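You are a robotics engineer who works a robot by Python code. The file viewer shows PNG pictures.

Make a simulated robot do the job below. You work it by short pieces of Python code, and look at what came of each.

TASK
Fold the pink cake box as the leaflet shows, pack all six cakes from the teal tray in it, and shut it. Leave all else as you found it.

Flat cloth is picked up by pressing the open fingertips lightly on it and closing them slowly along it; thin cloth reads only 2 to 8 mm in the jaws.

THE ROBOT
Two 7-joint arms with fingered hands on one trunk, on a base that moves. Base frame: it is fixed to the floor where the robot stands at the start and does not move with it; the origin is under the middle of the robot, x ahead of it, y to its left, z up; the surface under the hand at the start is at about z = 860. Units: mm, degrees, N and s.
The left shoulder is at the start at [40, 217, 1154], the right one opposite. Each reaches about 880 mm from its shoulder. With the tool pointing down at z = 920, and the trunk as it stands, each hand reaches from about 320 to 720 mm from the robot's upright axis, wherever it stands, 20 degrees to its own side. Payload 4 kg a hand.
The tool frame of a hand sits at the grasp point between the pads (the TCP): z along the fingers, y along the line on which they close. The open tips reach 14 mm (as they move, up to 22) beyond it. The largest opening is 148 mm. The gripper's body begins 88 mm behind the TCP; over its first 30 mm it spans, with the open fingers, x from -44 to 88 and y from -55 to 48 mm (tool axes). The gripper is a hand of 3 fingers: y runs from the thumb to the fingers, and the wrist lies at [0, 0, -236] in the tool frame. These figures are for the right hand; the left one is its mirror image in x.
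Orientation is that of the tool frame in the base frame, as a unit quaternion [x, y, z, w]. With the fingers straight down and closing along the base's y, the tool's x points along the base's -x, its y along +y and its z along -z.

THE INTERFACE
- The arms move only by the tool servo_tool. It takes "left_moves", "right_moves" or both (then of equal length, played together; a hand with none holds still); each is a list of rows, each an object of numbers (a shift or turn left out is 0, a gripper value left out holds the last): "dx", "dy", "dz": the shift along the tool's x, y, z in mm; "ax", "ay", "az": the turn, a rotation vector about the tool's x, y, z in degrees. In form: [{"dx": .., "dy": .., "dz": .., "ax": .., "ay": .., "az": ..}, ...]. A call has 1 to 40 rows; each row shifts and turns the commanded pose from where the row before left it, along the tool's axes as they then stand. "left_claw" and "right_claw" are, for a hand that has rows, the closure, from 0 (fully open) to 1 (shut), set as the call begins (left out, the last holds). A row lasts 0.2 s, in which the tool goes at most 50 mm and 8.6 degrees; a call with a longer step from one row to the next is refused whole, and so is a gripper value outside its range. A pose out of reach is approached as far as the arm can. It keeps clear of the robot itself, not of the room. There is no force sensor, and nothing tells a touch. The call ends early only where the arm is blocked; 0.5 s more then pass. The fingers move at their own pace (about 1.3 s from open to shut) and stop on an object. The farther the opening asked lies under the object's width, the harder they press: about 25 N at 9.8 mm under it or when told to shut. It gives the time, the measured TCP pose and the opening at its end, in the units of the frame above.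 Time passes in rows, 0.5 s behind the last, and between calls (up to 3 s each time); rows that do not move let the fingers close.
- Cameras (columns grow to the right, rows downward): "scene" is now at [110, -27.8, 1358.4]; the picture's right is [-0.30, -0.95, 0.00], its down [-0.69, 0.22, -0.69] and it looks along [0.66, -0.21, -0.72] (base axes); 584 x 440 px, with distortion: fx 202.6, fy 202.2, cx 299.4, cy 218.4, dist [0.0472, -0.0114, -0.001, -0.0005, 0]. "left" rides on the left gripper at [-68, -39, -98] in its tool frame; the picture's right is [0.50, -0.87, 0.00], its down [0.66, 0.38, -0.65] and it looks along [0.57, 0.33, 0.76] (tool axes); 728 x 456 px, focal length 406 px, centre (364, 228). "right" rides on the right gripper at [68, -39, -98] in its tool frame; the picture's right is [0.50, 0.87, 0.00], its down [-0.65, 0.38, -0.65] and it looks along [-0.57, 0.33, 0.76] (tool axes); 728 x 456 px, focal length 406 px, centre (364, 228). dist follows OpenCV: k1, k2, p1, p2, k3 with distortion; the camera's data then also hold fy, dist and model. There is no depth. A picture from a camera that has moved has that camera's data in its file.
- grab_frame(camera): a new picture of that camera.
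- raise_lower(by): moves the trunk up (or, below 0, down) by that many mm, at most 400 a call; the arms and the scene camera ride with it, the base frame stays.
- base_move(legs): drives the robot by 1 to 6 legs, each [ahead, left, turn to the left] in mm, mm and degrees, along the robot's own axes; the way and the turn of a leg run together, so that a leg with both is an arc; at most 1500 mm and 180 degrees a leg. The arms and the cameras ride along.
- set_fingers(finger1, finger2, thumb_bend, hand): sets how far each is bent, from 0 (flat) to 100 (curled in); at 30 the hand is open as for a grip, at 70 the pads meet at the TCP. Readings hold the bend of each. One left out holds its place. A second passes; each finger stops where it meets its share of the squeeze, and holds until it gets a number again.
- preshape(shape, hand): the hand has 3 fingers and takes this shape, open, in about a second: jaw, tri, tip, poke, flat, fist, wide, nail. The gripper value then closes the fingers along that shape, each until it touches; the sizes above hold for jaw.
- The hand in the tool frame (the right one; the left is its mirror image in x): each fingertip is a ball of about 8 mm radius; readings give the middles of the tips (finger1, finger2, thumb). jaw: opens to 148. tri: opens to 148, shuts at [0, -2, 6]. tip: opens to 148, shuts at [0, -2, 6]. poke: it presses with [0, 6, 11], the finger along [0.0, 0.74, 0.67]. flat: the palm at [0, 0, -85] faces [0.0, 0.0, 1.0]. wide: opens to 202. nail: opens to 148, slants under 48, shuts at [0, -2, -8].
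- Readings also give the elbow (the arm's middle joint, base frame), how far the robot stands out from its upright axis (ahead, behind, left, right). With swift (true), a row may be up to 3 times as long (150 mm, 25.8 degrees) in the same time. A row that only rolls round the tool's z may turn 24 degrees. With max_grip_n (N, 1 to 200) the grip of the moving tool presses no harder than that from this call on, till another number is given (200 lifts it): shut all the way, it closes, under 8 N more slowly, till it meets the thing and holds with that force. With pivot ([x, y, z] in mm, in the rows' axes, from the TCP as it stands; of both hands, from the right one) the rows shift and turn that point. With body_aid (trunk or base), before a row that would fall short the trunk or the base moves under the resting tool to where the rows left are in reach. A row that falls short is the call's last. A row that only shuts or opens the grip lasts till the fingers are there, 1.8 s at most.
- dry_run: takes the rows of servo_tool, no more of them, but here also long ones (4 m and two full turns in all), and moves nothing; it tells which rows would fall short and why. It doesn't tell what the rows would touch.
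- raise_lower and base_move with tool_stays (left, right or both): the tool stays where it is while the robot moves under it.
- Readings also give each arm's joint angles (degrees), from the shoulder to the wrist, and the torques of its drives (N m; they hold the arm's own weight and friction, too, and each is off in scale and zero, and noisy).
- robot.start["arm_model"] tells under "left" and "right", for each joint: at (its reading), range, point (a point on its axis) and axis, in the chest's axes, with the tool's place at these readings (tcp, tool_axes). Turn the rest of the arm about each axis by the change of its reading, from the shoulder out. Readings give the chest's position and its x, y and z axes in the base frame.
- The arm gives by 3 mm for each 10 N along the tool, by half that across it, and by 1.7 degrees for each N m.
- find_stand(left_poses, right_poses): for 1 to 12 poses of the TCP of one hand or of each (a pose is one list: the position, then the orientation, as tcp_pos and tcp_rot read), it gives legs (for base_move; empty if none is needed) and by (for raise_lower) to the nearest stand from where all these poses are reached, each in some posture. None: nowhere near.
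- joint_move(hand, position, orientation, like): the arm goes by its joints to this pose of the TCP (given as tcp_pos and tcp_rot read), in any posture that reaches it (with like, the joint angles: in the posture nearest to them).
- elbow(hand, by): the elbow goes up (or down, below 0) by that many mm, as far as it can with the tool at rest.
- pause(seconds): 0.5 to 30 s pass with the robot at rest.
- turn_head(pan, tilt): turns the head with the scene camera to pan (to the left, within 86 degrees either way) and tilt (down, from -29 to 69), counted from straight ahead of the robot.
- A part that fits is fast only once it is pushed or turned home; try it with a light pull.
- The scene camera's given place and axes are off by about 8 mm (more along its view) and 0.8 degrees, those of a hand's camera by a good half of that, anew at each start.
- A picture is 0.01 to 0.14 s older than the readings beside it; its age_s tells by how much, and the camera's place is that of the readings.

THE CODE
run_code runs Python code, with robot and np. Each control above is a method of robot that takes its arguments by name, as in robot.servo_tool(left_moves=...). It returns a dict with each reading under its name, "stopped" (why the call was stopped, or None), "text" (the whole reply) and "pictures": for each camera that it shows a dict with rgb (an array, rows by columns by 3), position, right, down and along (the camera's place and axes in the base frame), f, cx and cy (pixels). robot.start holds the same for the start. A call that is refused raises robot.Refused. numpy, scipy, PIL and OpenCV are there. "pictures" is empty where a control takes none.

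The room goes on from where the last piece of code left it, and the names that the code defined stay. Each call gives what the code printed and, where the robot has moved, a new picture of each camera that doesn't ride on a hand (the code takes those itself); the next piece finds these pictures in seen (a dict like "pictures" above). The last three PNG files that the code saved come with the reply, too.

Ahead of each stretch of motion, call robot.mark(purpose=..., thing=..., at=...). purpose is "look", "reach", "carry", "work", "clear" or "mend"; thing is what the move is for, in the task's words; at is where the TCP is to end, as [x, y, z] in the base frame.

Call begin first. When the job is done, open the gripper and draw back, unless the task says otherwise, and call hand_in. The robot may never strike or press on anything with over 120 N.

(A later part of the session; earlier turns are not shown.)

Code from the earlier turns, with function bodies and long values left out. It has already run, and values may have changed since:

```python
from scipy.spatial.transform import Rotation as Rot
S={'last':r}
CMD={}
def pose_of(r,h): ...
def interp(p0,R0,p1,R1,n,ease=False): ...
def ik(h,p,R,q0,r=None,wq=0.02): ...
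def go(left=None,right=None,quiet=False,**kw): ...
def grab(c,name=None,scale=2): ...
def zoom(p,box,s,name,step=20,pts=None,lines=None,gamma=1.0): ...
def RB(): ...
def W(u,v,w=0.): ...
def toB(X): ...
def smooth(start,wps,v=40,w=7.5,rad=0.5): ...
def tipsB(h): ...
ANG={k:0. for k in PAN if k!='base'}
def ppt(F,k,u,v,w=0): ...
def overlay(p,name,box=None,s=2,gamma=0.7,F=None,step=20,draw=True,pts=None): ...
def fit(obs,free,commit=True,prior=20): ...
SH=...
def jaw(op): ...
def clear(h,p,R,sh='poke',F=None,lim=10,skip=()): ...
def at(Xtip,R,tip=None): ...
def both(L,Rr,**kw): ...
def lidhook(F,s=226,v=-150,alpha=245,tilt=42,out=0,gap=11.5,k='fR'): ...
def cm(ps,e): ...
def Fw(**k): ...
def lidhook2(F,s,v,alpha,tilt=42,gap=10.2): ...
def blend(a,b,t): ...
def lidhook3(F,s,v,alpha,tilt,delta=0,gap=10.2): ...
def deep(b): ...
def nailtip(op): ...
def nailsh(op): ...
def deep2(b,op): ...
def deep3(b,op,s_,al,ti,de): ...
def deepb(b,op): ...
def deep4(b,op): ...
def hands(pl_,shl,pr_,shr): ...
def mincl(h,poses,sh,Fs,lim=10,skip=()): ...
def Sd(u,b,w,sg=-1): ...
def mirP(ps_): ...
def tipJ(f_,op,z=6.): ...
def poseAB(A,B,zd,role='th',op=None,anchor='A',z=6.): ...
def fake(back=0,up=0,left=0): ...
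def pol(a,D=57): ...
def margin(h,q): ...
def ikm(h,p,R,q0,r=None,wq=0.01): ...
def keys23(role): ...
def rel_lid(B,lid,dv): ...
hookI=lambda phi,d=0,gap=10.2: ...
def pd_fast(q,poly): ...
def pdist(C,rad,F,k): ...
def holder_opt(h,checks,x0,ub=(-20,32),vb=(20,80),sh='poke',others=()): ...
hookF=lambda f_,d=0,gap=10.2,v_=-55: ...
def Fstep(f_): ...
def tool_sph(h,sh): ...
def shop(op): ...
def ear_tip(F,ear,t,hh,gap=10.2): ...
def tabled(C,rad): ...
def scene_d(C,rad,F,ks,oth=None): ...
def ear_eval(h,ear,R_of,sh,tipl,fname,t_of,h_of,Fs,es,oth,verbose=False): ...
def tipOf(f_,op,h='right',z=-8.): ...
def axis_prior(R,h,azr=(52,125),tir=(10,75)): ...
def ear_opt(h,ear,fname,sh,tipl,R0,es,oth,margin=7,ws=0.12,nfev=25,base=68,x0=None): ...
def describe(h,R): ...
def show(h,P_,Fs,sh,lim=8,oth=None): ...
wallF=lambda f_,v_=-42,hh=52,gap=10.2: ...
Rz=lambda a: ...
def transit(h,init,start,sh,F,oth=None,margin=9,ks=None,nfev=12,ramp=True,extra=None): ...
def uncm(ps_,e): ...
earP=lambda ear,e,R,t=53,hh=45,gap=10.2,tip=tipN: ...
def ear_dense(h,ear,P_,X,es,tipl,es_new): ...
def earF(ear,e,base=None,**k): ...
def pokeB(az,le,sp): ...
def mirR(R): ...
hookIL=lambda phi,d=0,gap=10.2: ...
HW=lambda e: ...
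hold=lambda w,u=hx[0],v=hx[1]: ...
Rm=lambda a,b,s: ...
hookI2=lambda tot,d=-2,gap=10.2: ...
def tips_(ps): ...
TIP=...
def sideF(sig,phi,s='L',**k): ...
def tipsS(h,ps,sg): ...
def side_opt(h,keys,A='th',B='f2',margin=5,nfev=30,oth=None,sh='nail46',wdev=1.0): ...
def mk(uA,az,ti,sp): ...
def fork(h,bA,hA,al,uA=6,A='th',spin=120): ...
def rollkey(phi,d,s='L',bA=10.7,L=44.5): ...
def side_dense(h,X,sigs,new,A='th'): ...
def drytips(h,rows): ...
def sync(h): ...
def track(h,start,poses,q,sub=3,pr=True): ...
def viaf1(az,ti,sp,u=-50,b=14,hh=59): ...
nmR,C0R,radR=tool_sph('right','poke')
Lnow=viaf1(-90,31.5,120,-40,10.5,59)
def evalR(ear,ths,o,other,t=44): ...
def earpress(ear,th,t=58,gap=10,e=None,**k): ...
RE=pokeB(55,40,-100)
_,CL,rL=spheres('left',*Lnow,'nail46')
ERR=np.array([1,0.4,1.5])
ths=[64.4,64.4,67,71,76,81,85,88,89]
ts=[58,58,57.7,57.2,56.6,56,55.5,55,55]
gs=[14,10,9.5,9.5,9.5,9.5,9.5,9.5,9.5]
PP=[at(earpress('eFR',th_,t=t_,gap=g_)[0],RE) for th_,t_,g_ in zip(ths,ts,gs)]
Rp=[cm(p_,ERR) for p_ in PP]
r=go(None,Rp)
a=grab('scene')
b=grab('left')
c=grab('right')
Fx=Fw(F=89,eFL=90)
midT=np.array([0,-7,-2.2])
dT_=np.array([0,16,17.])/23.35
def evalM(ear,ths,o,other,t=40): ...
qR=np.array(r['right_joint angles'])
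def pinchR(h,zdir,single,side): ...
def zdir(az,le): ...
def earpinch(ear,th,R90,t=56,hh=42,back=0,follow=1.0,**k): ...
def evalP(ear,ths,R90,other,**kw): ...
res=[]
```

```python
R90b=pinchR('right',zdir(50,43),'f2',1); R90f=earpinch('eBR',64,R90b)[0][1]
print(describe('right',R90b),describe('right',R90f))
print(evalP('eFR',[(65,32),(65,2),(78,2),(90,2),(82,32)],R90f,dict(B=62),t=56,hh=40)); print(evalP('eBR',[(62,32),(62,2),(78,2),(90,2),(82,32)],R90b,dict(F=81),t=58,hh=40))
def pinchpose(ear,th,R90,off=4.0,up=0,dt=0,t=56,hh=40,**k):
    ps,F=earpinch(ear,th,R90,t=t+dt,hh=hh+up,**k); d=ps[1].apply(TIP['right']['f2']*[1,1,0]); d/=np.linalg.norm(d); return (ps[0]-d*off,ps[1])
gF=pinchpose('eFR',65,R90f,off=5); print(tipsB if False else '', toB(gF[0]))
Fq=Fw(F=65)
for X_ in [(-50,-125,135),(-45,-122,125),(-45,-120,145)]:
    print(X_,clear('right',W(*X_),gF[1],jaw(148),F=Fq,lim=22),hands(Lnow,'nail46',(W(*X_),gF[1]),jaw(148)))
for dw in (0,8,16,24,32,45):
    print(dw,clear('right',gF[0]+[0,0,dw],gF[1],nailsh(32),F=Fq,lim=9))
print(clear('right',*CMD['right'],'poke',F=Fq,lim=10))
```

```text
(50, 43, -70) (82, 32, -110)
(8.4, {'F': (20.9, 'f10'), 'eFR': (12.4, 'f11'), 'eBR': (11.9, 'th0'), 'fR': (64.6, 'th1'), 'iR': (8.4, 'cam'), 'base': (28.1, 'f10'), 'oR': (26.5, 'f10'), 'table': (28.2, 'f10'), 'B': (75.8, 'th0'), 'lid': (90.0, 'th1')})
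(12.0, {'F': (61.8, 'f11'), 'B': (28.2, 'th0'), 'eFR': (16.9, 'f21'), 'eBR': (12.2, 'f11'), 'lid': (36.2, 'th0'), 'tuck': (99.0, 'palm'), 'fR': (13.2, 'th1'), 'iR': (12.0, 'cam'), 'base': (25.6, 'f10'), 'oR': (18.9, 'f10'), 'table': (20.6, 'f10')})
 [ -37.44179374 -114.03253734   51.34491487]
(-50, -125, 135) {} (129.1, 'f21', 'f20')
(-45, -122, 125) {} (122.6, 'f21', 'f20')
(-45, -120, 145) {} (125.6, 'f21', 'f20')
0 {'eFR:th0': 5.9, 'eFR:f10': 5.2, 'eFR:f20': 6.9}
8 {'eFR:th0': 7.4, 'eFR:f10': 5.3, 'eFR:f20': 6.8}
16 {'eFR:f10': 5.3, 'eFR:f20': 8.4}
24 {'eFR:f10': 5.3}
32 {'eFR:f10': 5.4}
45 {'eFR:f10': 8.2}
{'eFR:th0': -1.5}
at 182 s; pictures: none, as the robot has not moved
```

```python
R90b=pinchR('right',zdir(50,41.5),'f2',1); R90f=earpinch('eBR',62,pinchR('right',zdir(50,39),'f2',1))[0][1]
print(evalP('eFR',[(65,32),(65,2),(78,2),(90,2),(82,32)],R90f,dict(B=62),t=55,hh=43)); print(evalP('eBR',[(62,32),(62,2),(78,2),(90,2),(82,32)],R90b,dict(F=81),t=58,hh=42))
gF=pinchpose('eFR',65,R90f,off=5,t=55,hh=43); top=(W(-38,-116,116),gF[1])
print(clear('right',*top,jaw(148),F=Fq,lim=22))
ERR=np.array([0,0.8,2])
up=smooth(uncm(CMD['right'],ERR),[at(W(-10,-114,84),RE),top],v=14,w=6.5)
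print(len(up),mincl('right',up,'poke',Fq,lim=8))
robot.mark(purpose='mend',thing='right front ear of the pink cake box (pinch it to draw the front wall upright)',at=gF[0].round().tolist())
r=go(None,[cm(p_,ERR) for p_ in up])
r=robot.preshape(shape='nail',hand='right'); S['last']=r; print(r['right_fingertips'],r['right_width'])
dn=[(gF[0]+[0,0,dw_],gF[1]) for dw_ in (61,58,52,44,34,22,12,4,0)]
r=go(None,[cm(p_,ERR) for p_ in dn],right_claw=0.78); print(r['right_fingertips'])
a=grab('scene'); c=grab('right')
overlay(a,'s.png',(150,110,380,280),7,F=Fq); overlay(c,'r.png',s=2,F=Fq)
```

```text
(12.4, {'F': (20.1, 'f10'), 'eFR': (12.4, 'f11'), 'eBR': (12.9, 'th0'), 'fR': (62.2, 'palm'), 'iR': (13.5, 'cam'), 'base': (32.0, 'th0'), 'oR': (31.9, 'th0'), 'table': (33.6, 'th0'), 'B': (76.8, 'th1'), 'lid': (88.6, 'th1')})
(11.7, {'F': (61.6, 'f11'), 'B': (28.2, 'th0'), 'eFR': (18.5, 'f21'), 'eBR': (12.4, 'f11'), 'lid': (35.7, 'th0'), 'tuck': (94.8, 'palm'), 'fR': (11.7, 'th1'), 'iR': (13.4, 'cam'), 'base': (27.8, 'f10'), 'oR': (21.6, 'f10'), 'table': (23.3, 'f10')})
{}
6 {'eFR:th0': 4.8}
left [423.1 -15.2 920.8] err [ 2.  -0.7  0.7] [ 0.1  0.2 -0.2] w 43.2 bend [62.0, 62.0, 51.0] q [107, 38, -121, 103, -74, 47, 72]
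right [ 400.4 -239.5  977.6] err [-0.2  1.2  1.8] [ 0.   0.2 -0.3] w 0.0 bend [78.0, 78.0, 91.0] q [60, 42, -43, 115, -133, 102, 44]
[[70.1, 39.7, 5.8], [-69.5, 40.0, 6.7], [0.7, -81.5, 5.5]] 143.1
left [423.  -15.2 920.6] err [ 1.9 -0.7  0.5] [ 0.1  0.2 -0.2] w 43.0 bend [62.0, 62.0, 51.0] q [107, 38, -121, 103, -74, 47, 72]
right [ 397.9 -236.3  913.3] err [-0.3  2.9  0.3] [-0.1  0.2 -0.3] w 31.4 bend [71.0, 70.0, 54.0] q [51, 42, -44, 115, -136, 95, 43]
[[15.4, 9.3, -10.1], [-16.8, 9.6, -9.5], [0.0, -25.2, -8.2]]
pic scene 165
pic right 166
at 187 s; pictures: scene, s.png, r.png
```

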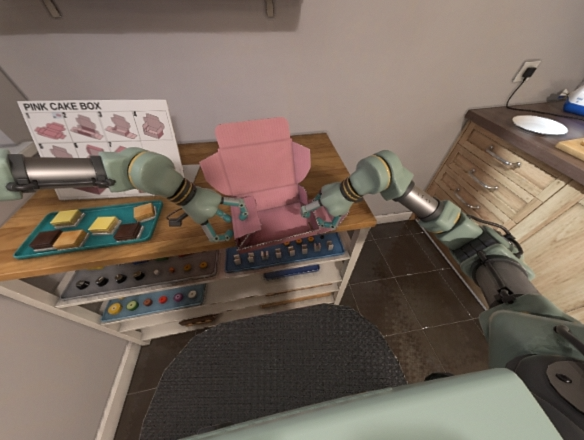

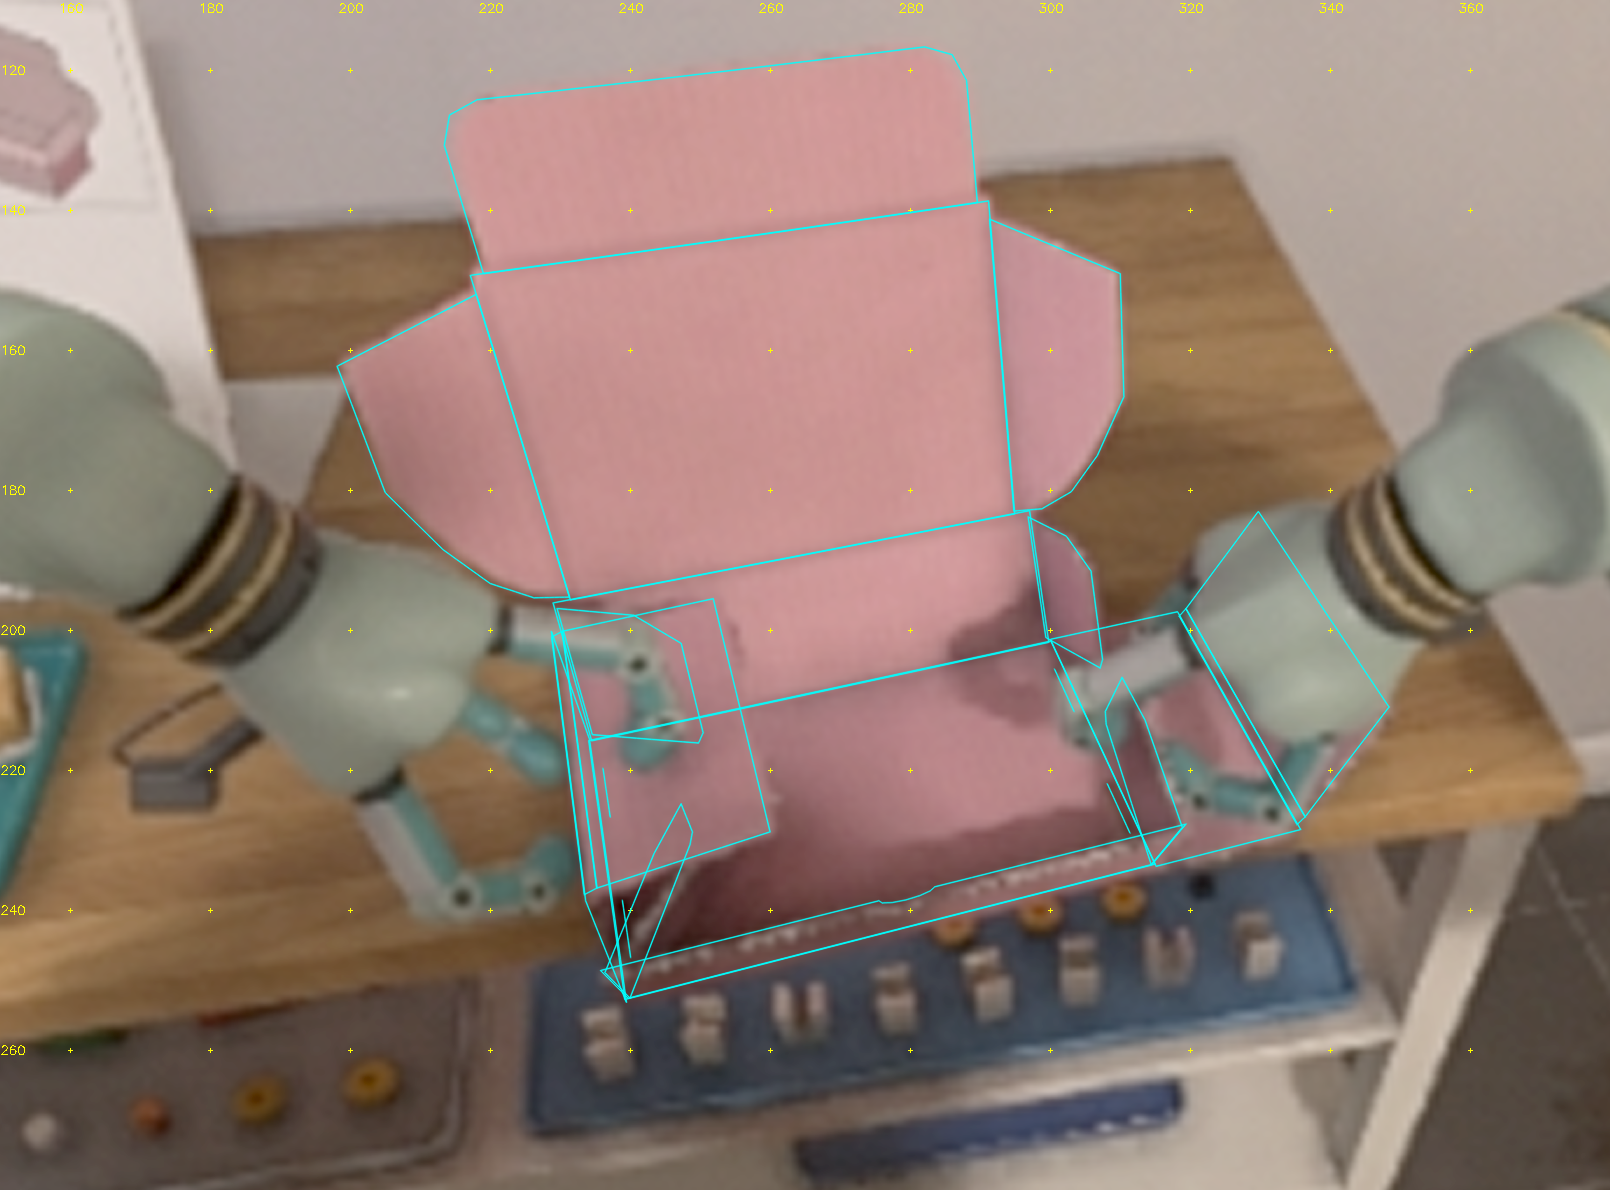

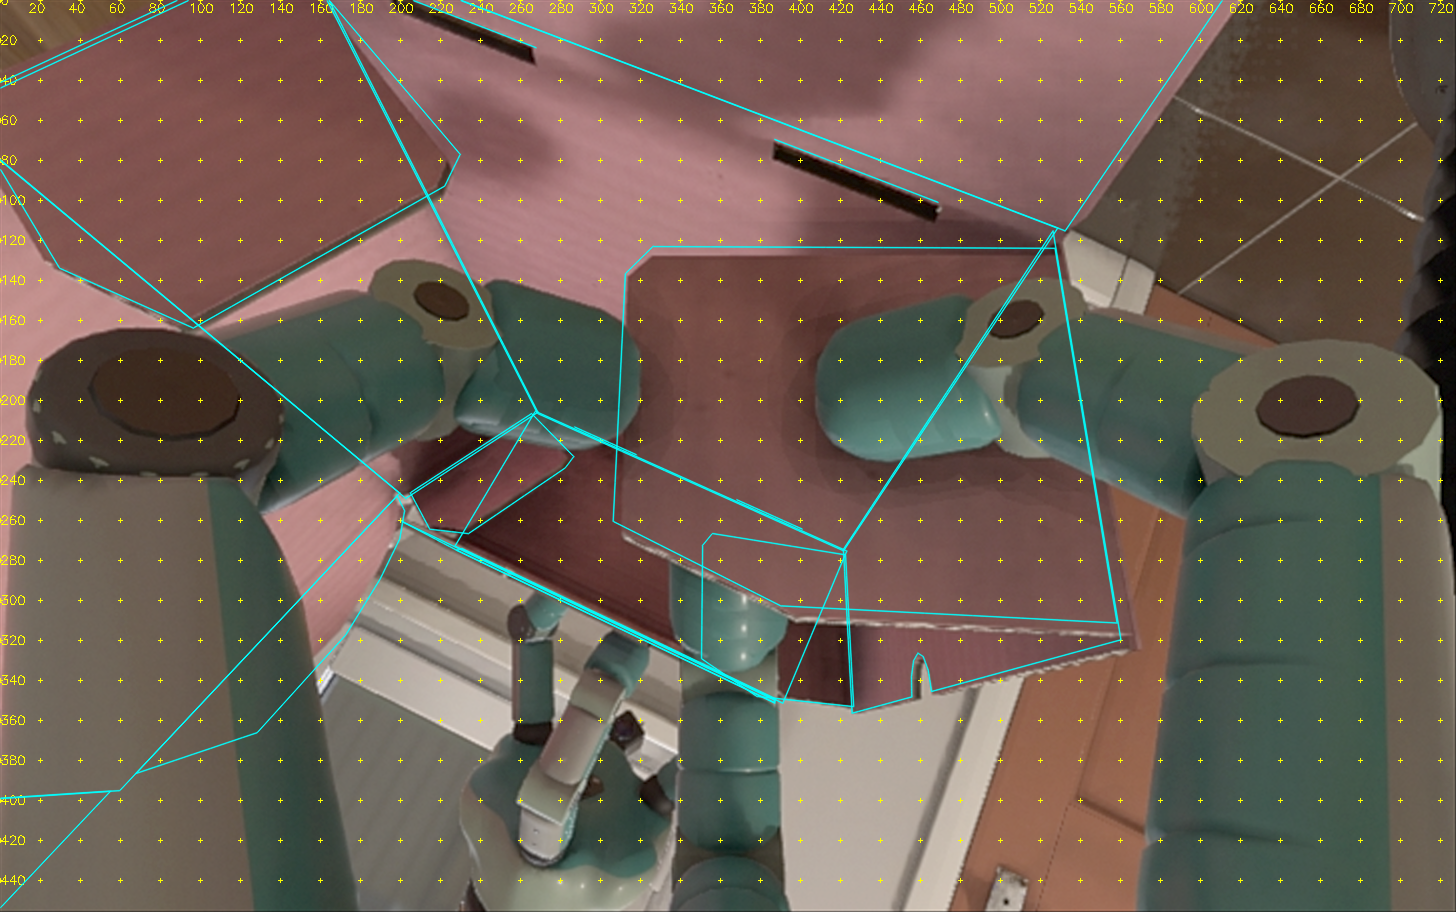

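```python
ERR=np.array([-0.3,2.2,0.8])
g1=pinchpose('eFR',64,R90f,off=4,t=52,hh=43)
PP=[g1]*3+[pinchpose('eFR',th_,R90f,off=4,t=52,hh=43) for th_ in (67,72,78,84,88,89.5)]
Rp=[cm(p_,ERR) for p_ in PP]
robot.mark(purpose='mend',thing='front wall of the pink cake box (upright, so the left front ear goes under the inner wall)',at=Rp[-1][0].round().tolist())
r=go(None,Rp,right_claw=1.0,max_grip_n=12); print(r['right_fingertips'])
a=grab('scene'); b=grab('left'); c=grab('right'); Fx=Fw(F=89,eFL=90)
overlay(a,'s.png',(150,110,380,280),7,F=Fx); overlay(b,'l.png',s=2,F=Fx); overlay(c,'r.png',s=2,F=Fx)
```

```text
left [422.3 -15.1 921.4] err [ 1.2 -0.6  1.3] [-0.1  0.1 -0. ] w 43.0 bend [62.0, 62.0, 51.0] q [107, 38, -121, 103, -74, 47, 72]
right [ 413.3 -238.2  898.2] err [-1.3  1.5  3.1] [ 0.   0.  -0.2] w 10.2 bend [77.0, 72.0, 59.0] q [64, 35, -54, 89, -126, 110, 34]
[[5.2, -1.0, -10.8], [-11.8, 7.0, -7.4], [-0.3, -13.7, -10.8]]
pic scene 167
pic left 168
pic right 169
at 190 s; pictures: scene, s.png, l.png, r.png
```

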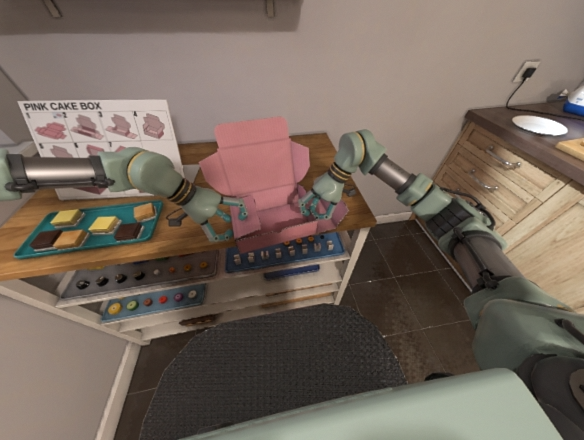

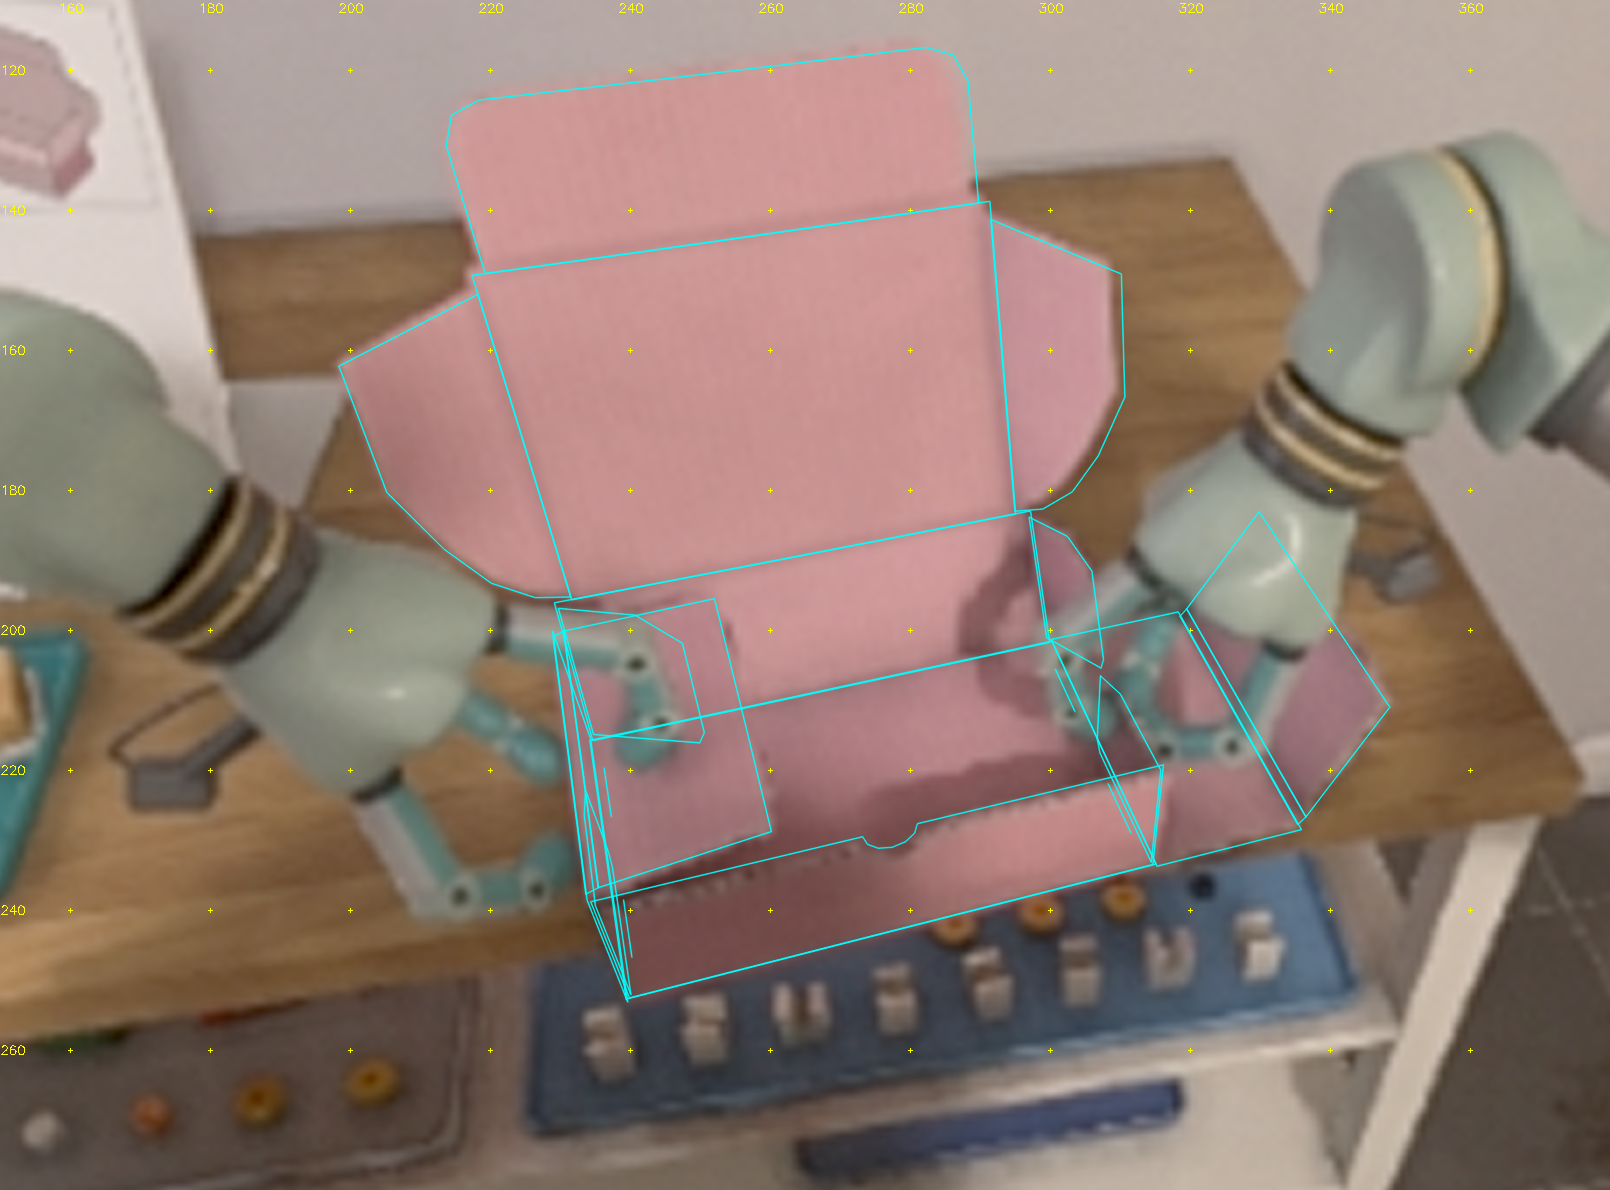

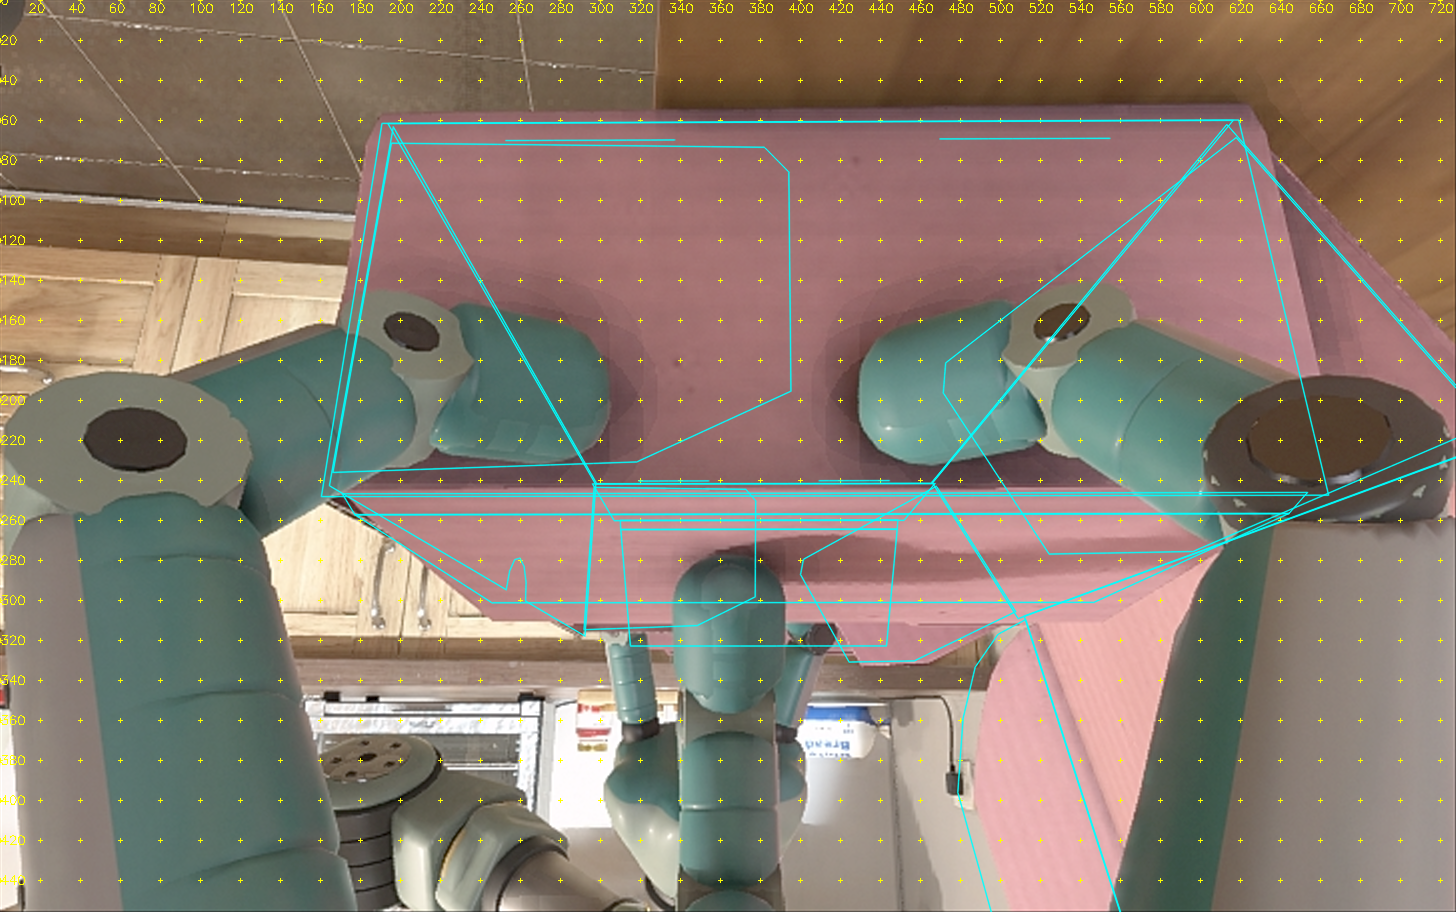

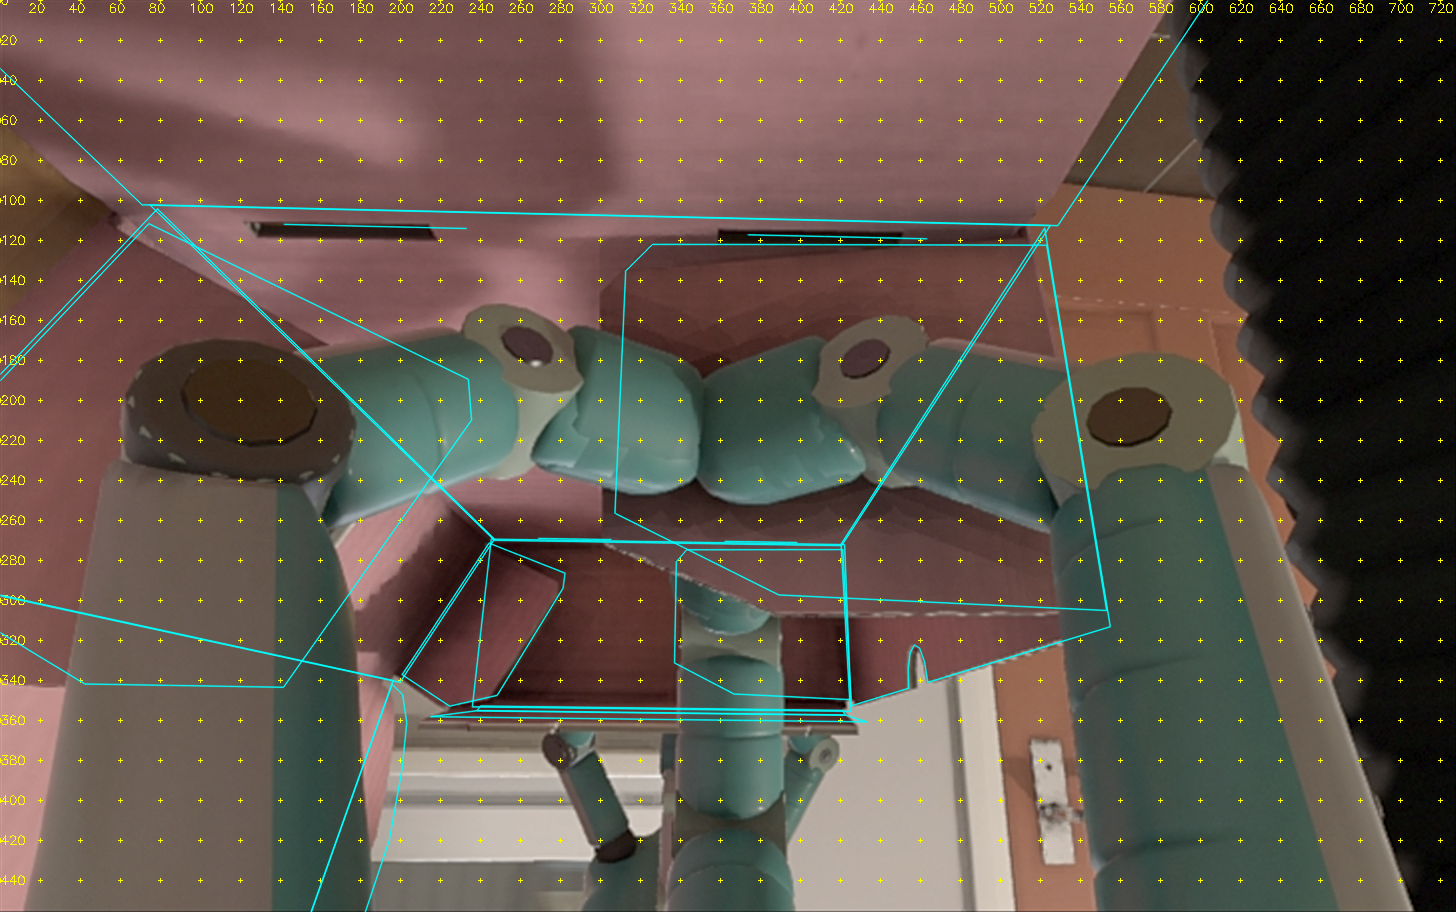

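```python
ANG.update(F=87,eFL=90,sL=66,iL=16)
fit({169:{'sRBb':(122,112),'sRBf':(217,114),'sRFb':(359,116),'sRFf':(452,118),('eFR',-139,-162):(388,307),('eFR',-126.5,-186.5):(301,272),'FWl':(424,354)},
     168:{('oL',-77.3,116,-1.7):(189,56),('oL',77.3,116,-1.7):(626,52),('eBR',126.5,-186.5):(431,333)},
     167:{'lidFL':(216.8,148.5),'lidFR':(289.3,138.5),'lidR':(296,182),'FWr':(316.5,220)}},['x','y','yaw','F','eFR','B'])
zoom(c,(170,250,470,390),6,'r.png',gamma=0.45)
overlay(a,'s.png',(220,180,300,260),14,gamma=0.5,draw=False)
```

```text
res [2.7, 0.6, 0.8, 0.2, 0.1, 0.0, -1.0, -0.3, -0.2, 0.1, 0.2, -0.2, 2.2, -0.6, 1.6, 2.0, 0.3, 0.6, 0.4, -0.6, 0.3, 0.7, 0.0, -0.2, -1.9, 0.4, 0.0, -1.0]
[ 441.  -123.7  861.8] 1.35 {'F': np.float64(85.1), 'eFL': 90, 'eFR': np.float64(90.3), 'B': np.float64(61.4), 'eBL': 135, 'eBR': np.float64(83.4), 'lid': np.float64(15.7), 'fR': np.float64(38.1), 'oL': 90, 'sL': 66, 'iL': 16, 'sR': np.float64(51.2), 'iR': 10}
at 190 s; pictures: r.png, s.png
```

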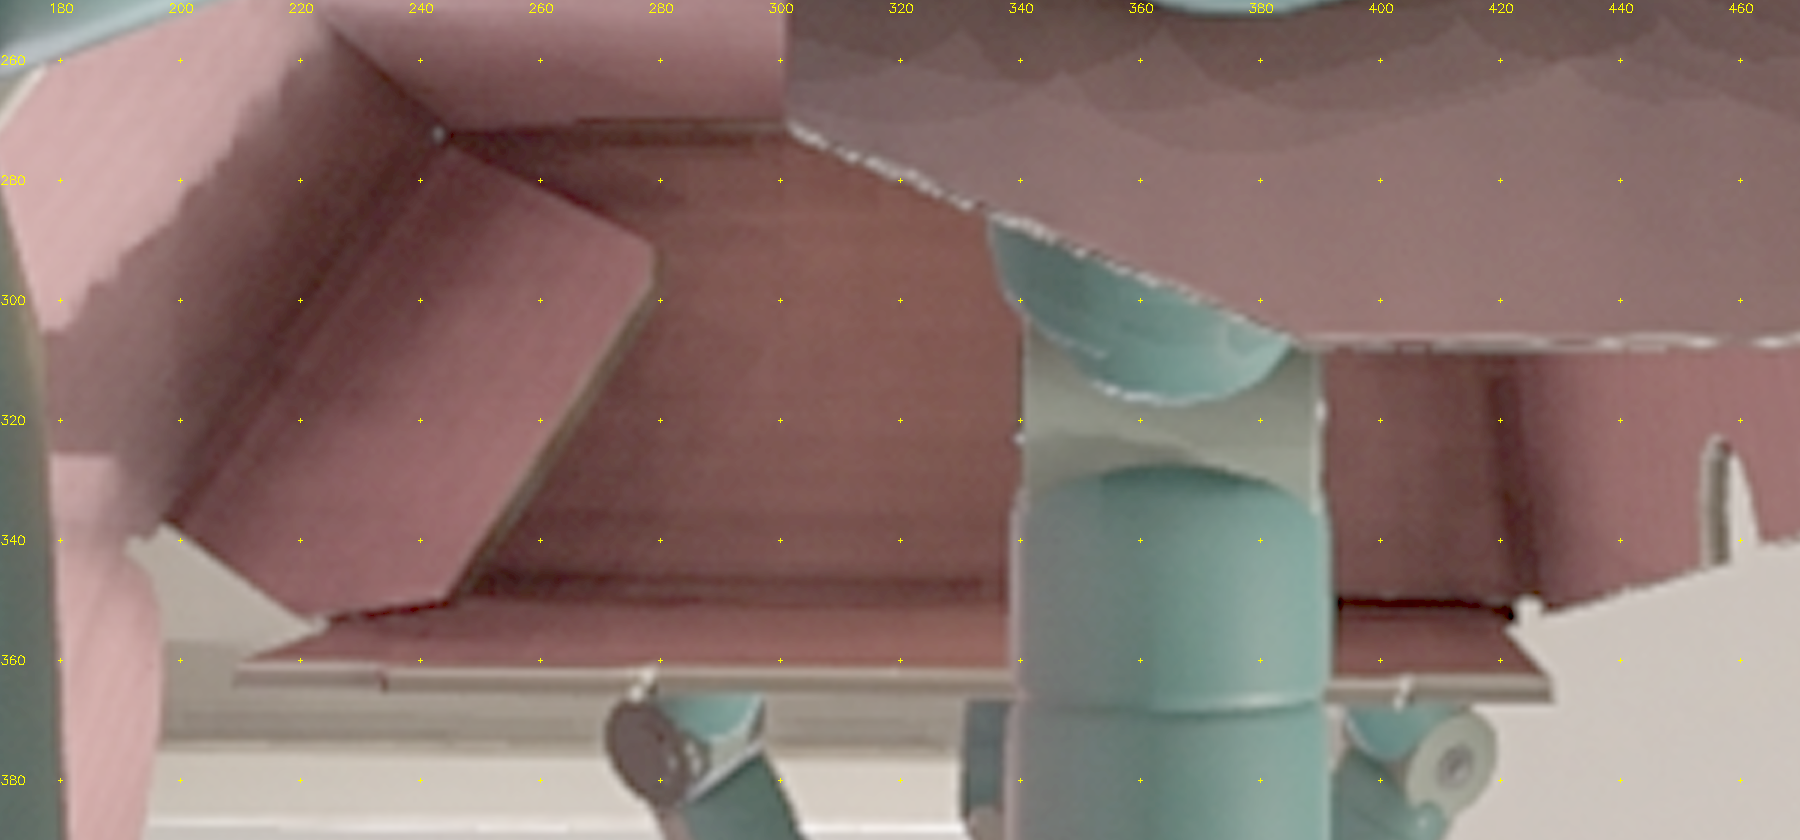

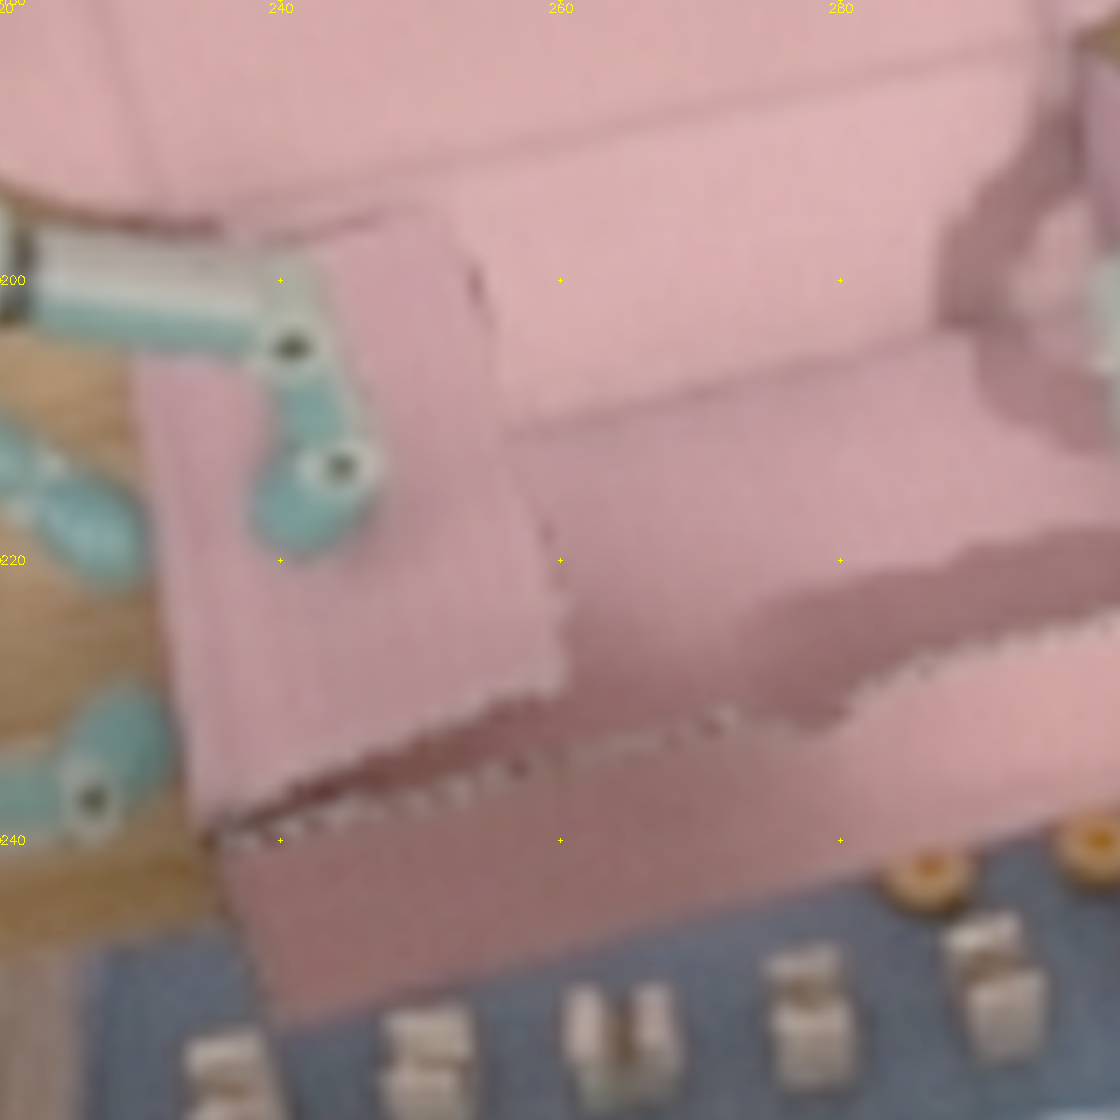

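```python
print(tipsS('left',pose_of(r,'left'),1),describe('left',pose_of(r,'left')[1]))
EL=np.array([1.2,-0.6,1.3])
Lk=viaf1(-90,26.5,120,-41,10.0,57.5); print(tipsS('left',Lk,1),(cm(Lk,EL)[0]-CMD['left'][0]).round(1))
R90b=pinchR('right',zdir(50,41.5),'f2',1)
Fq=Fw(F=81,sL=72,iL=19)
gB=pinchpose('eBR',61.4,R90b,off=5,t=54,hh=42)
stR=uncm(CMD['right'],ERR)
wps=[(stR[0]+[0,0,30],stR[1]),(gB[0]+RB().apply([-32,0,26]),gB[1]),(gB[0]+RB().apply([-10,0,14]),gB[1]),gB+(10,)]
init=smooth(stR,wps,v=16,w=5)
SH['nail32']={'th':[(25,-8.2),(44,-17),(60,-47),(42,-92)],'f':[(19,-9.8),(39,-18),(56,-47),(42,-92)]}
TRr=transit('right',init,stR,'nail32',Fq,margin=5,ks=['F','B','eFR','eBR','lid','tuck','fR','iR'])
print([toB(p_[0]).round().tolist() for p_ in TRr]); print(mincl('right',TRr[1:],'nail32',Fq,lim=14))
robot.mark(purpose='mend',thing='left inner side wall (level, to trap the front ear), then right back ear of the pink cake box',at=gB[0].round().tolist())
r=go(interp(*CMD['left'],*cm(Lk,EL),2))
r=go(None,[CMD['right']]+[cm(p_,ERR) for p_ in TRr],right_claw=0.78); print(r['right_fingertips'])
a=grab('scene'); b=grab('left'); c=grab('right'); Fx=Fq
overlay(a,'s.png',(150,110,380,280),7,F=Fx); overlay(b,'l.png',s=2,F=Fx); overlay(c,'r.png',s=2,F=Fx,gamma=0.55)
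```

```text
{'th': [10, 9, 59], 'f1': [-41, 11, 59], 'f2': [-16, -28, 82]} (-92, 31, 120)
{'th': [11, 10, 58], 'f1': [-41, 10, 57], 'f2': [-15, -30, 78]} [ 0.7 -0.3 -2.5]
rows 10 max 15 0.6 {'eFR': (2.6, 'f20', 2), 'eBR': (2.2, 'f20', 10)}
[[-29.0, -114.0, 41.0], [-29.0, -115.0, 56.0], [-23.0, -116.0, 66.0], [-9.0, -118.0, 71.0], [5.0, -121.0, 75.0], [18.0, -122.0, 77.0], [31.0, -122.0, 72.0], [41.0, -121.0, 65.0], [47.0, -121.0, 57.0], [49.0, -121.0, 53.0]]
{'eFR:th0': 6.7, 'eFR:f10': 4.0, 'eFR:f20': 4.1, 'eBR:th0': 5.0, 'eBR:f10': 2.6, 'eBR:f20': 2.2}
left [423.3 -15.  921.8] err [ 1.5 -0.2  4.1] [-0.7 -0.1  0.3] w 43.4 bend [62.0, 63.0, 51.0] q [110, 36, -124, 103, -76, 48, 78]
right [ 413.5 -238.4  898.1] err [-1.1  1.3  3. ] [-0.  -0.1 -0.3] w 10.1 bend [77.0, 72.0, 59.0] q [64, 35, -54, 89, -126, 110, 34]
left [422.7 -16.  920.9] err [ 0.9 -1.2  3.2] [-0.5 -0.1  0.2] w 46.5 bend [62.0, 61.0, 50.0] q [110, 35, -124, 103, -76, 47, 78]
right [ 493.6 -246.2  914.8] err [ 0.2 -0.6  1.1] [ 0.3  0.1 -0.2] w 32.3 bend [66.0, 66.0, 54.0] q [73, 26, -58, 63, -123, 110, 18]
[[21.2, 12.0, -7.8], [-21.1, 12.2, -8.4], [-0.4, -24.2, -8.5]]
pic scene 170
pic left 171
pic right 172
at 195 s; pictures: scene, s.png, l.png, r.png
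```

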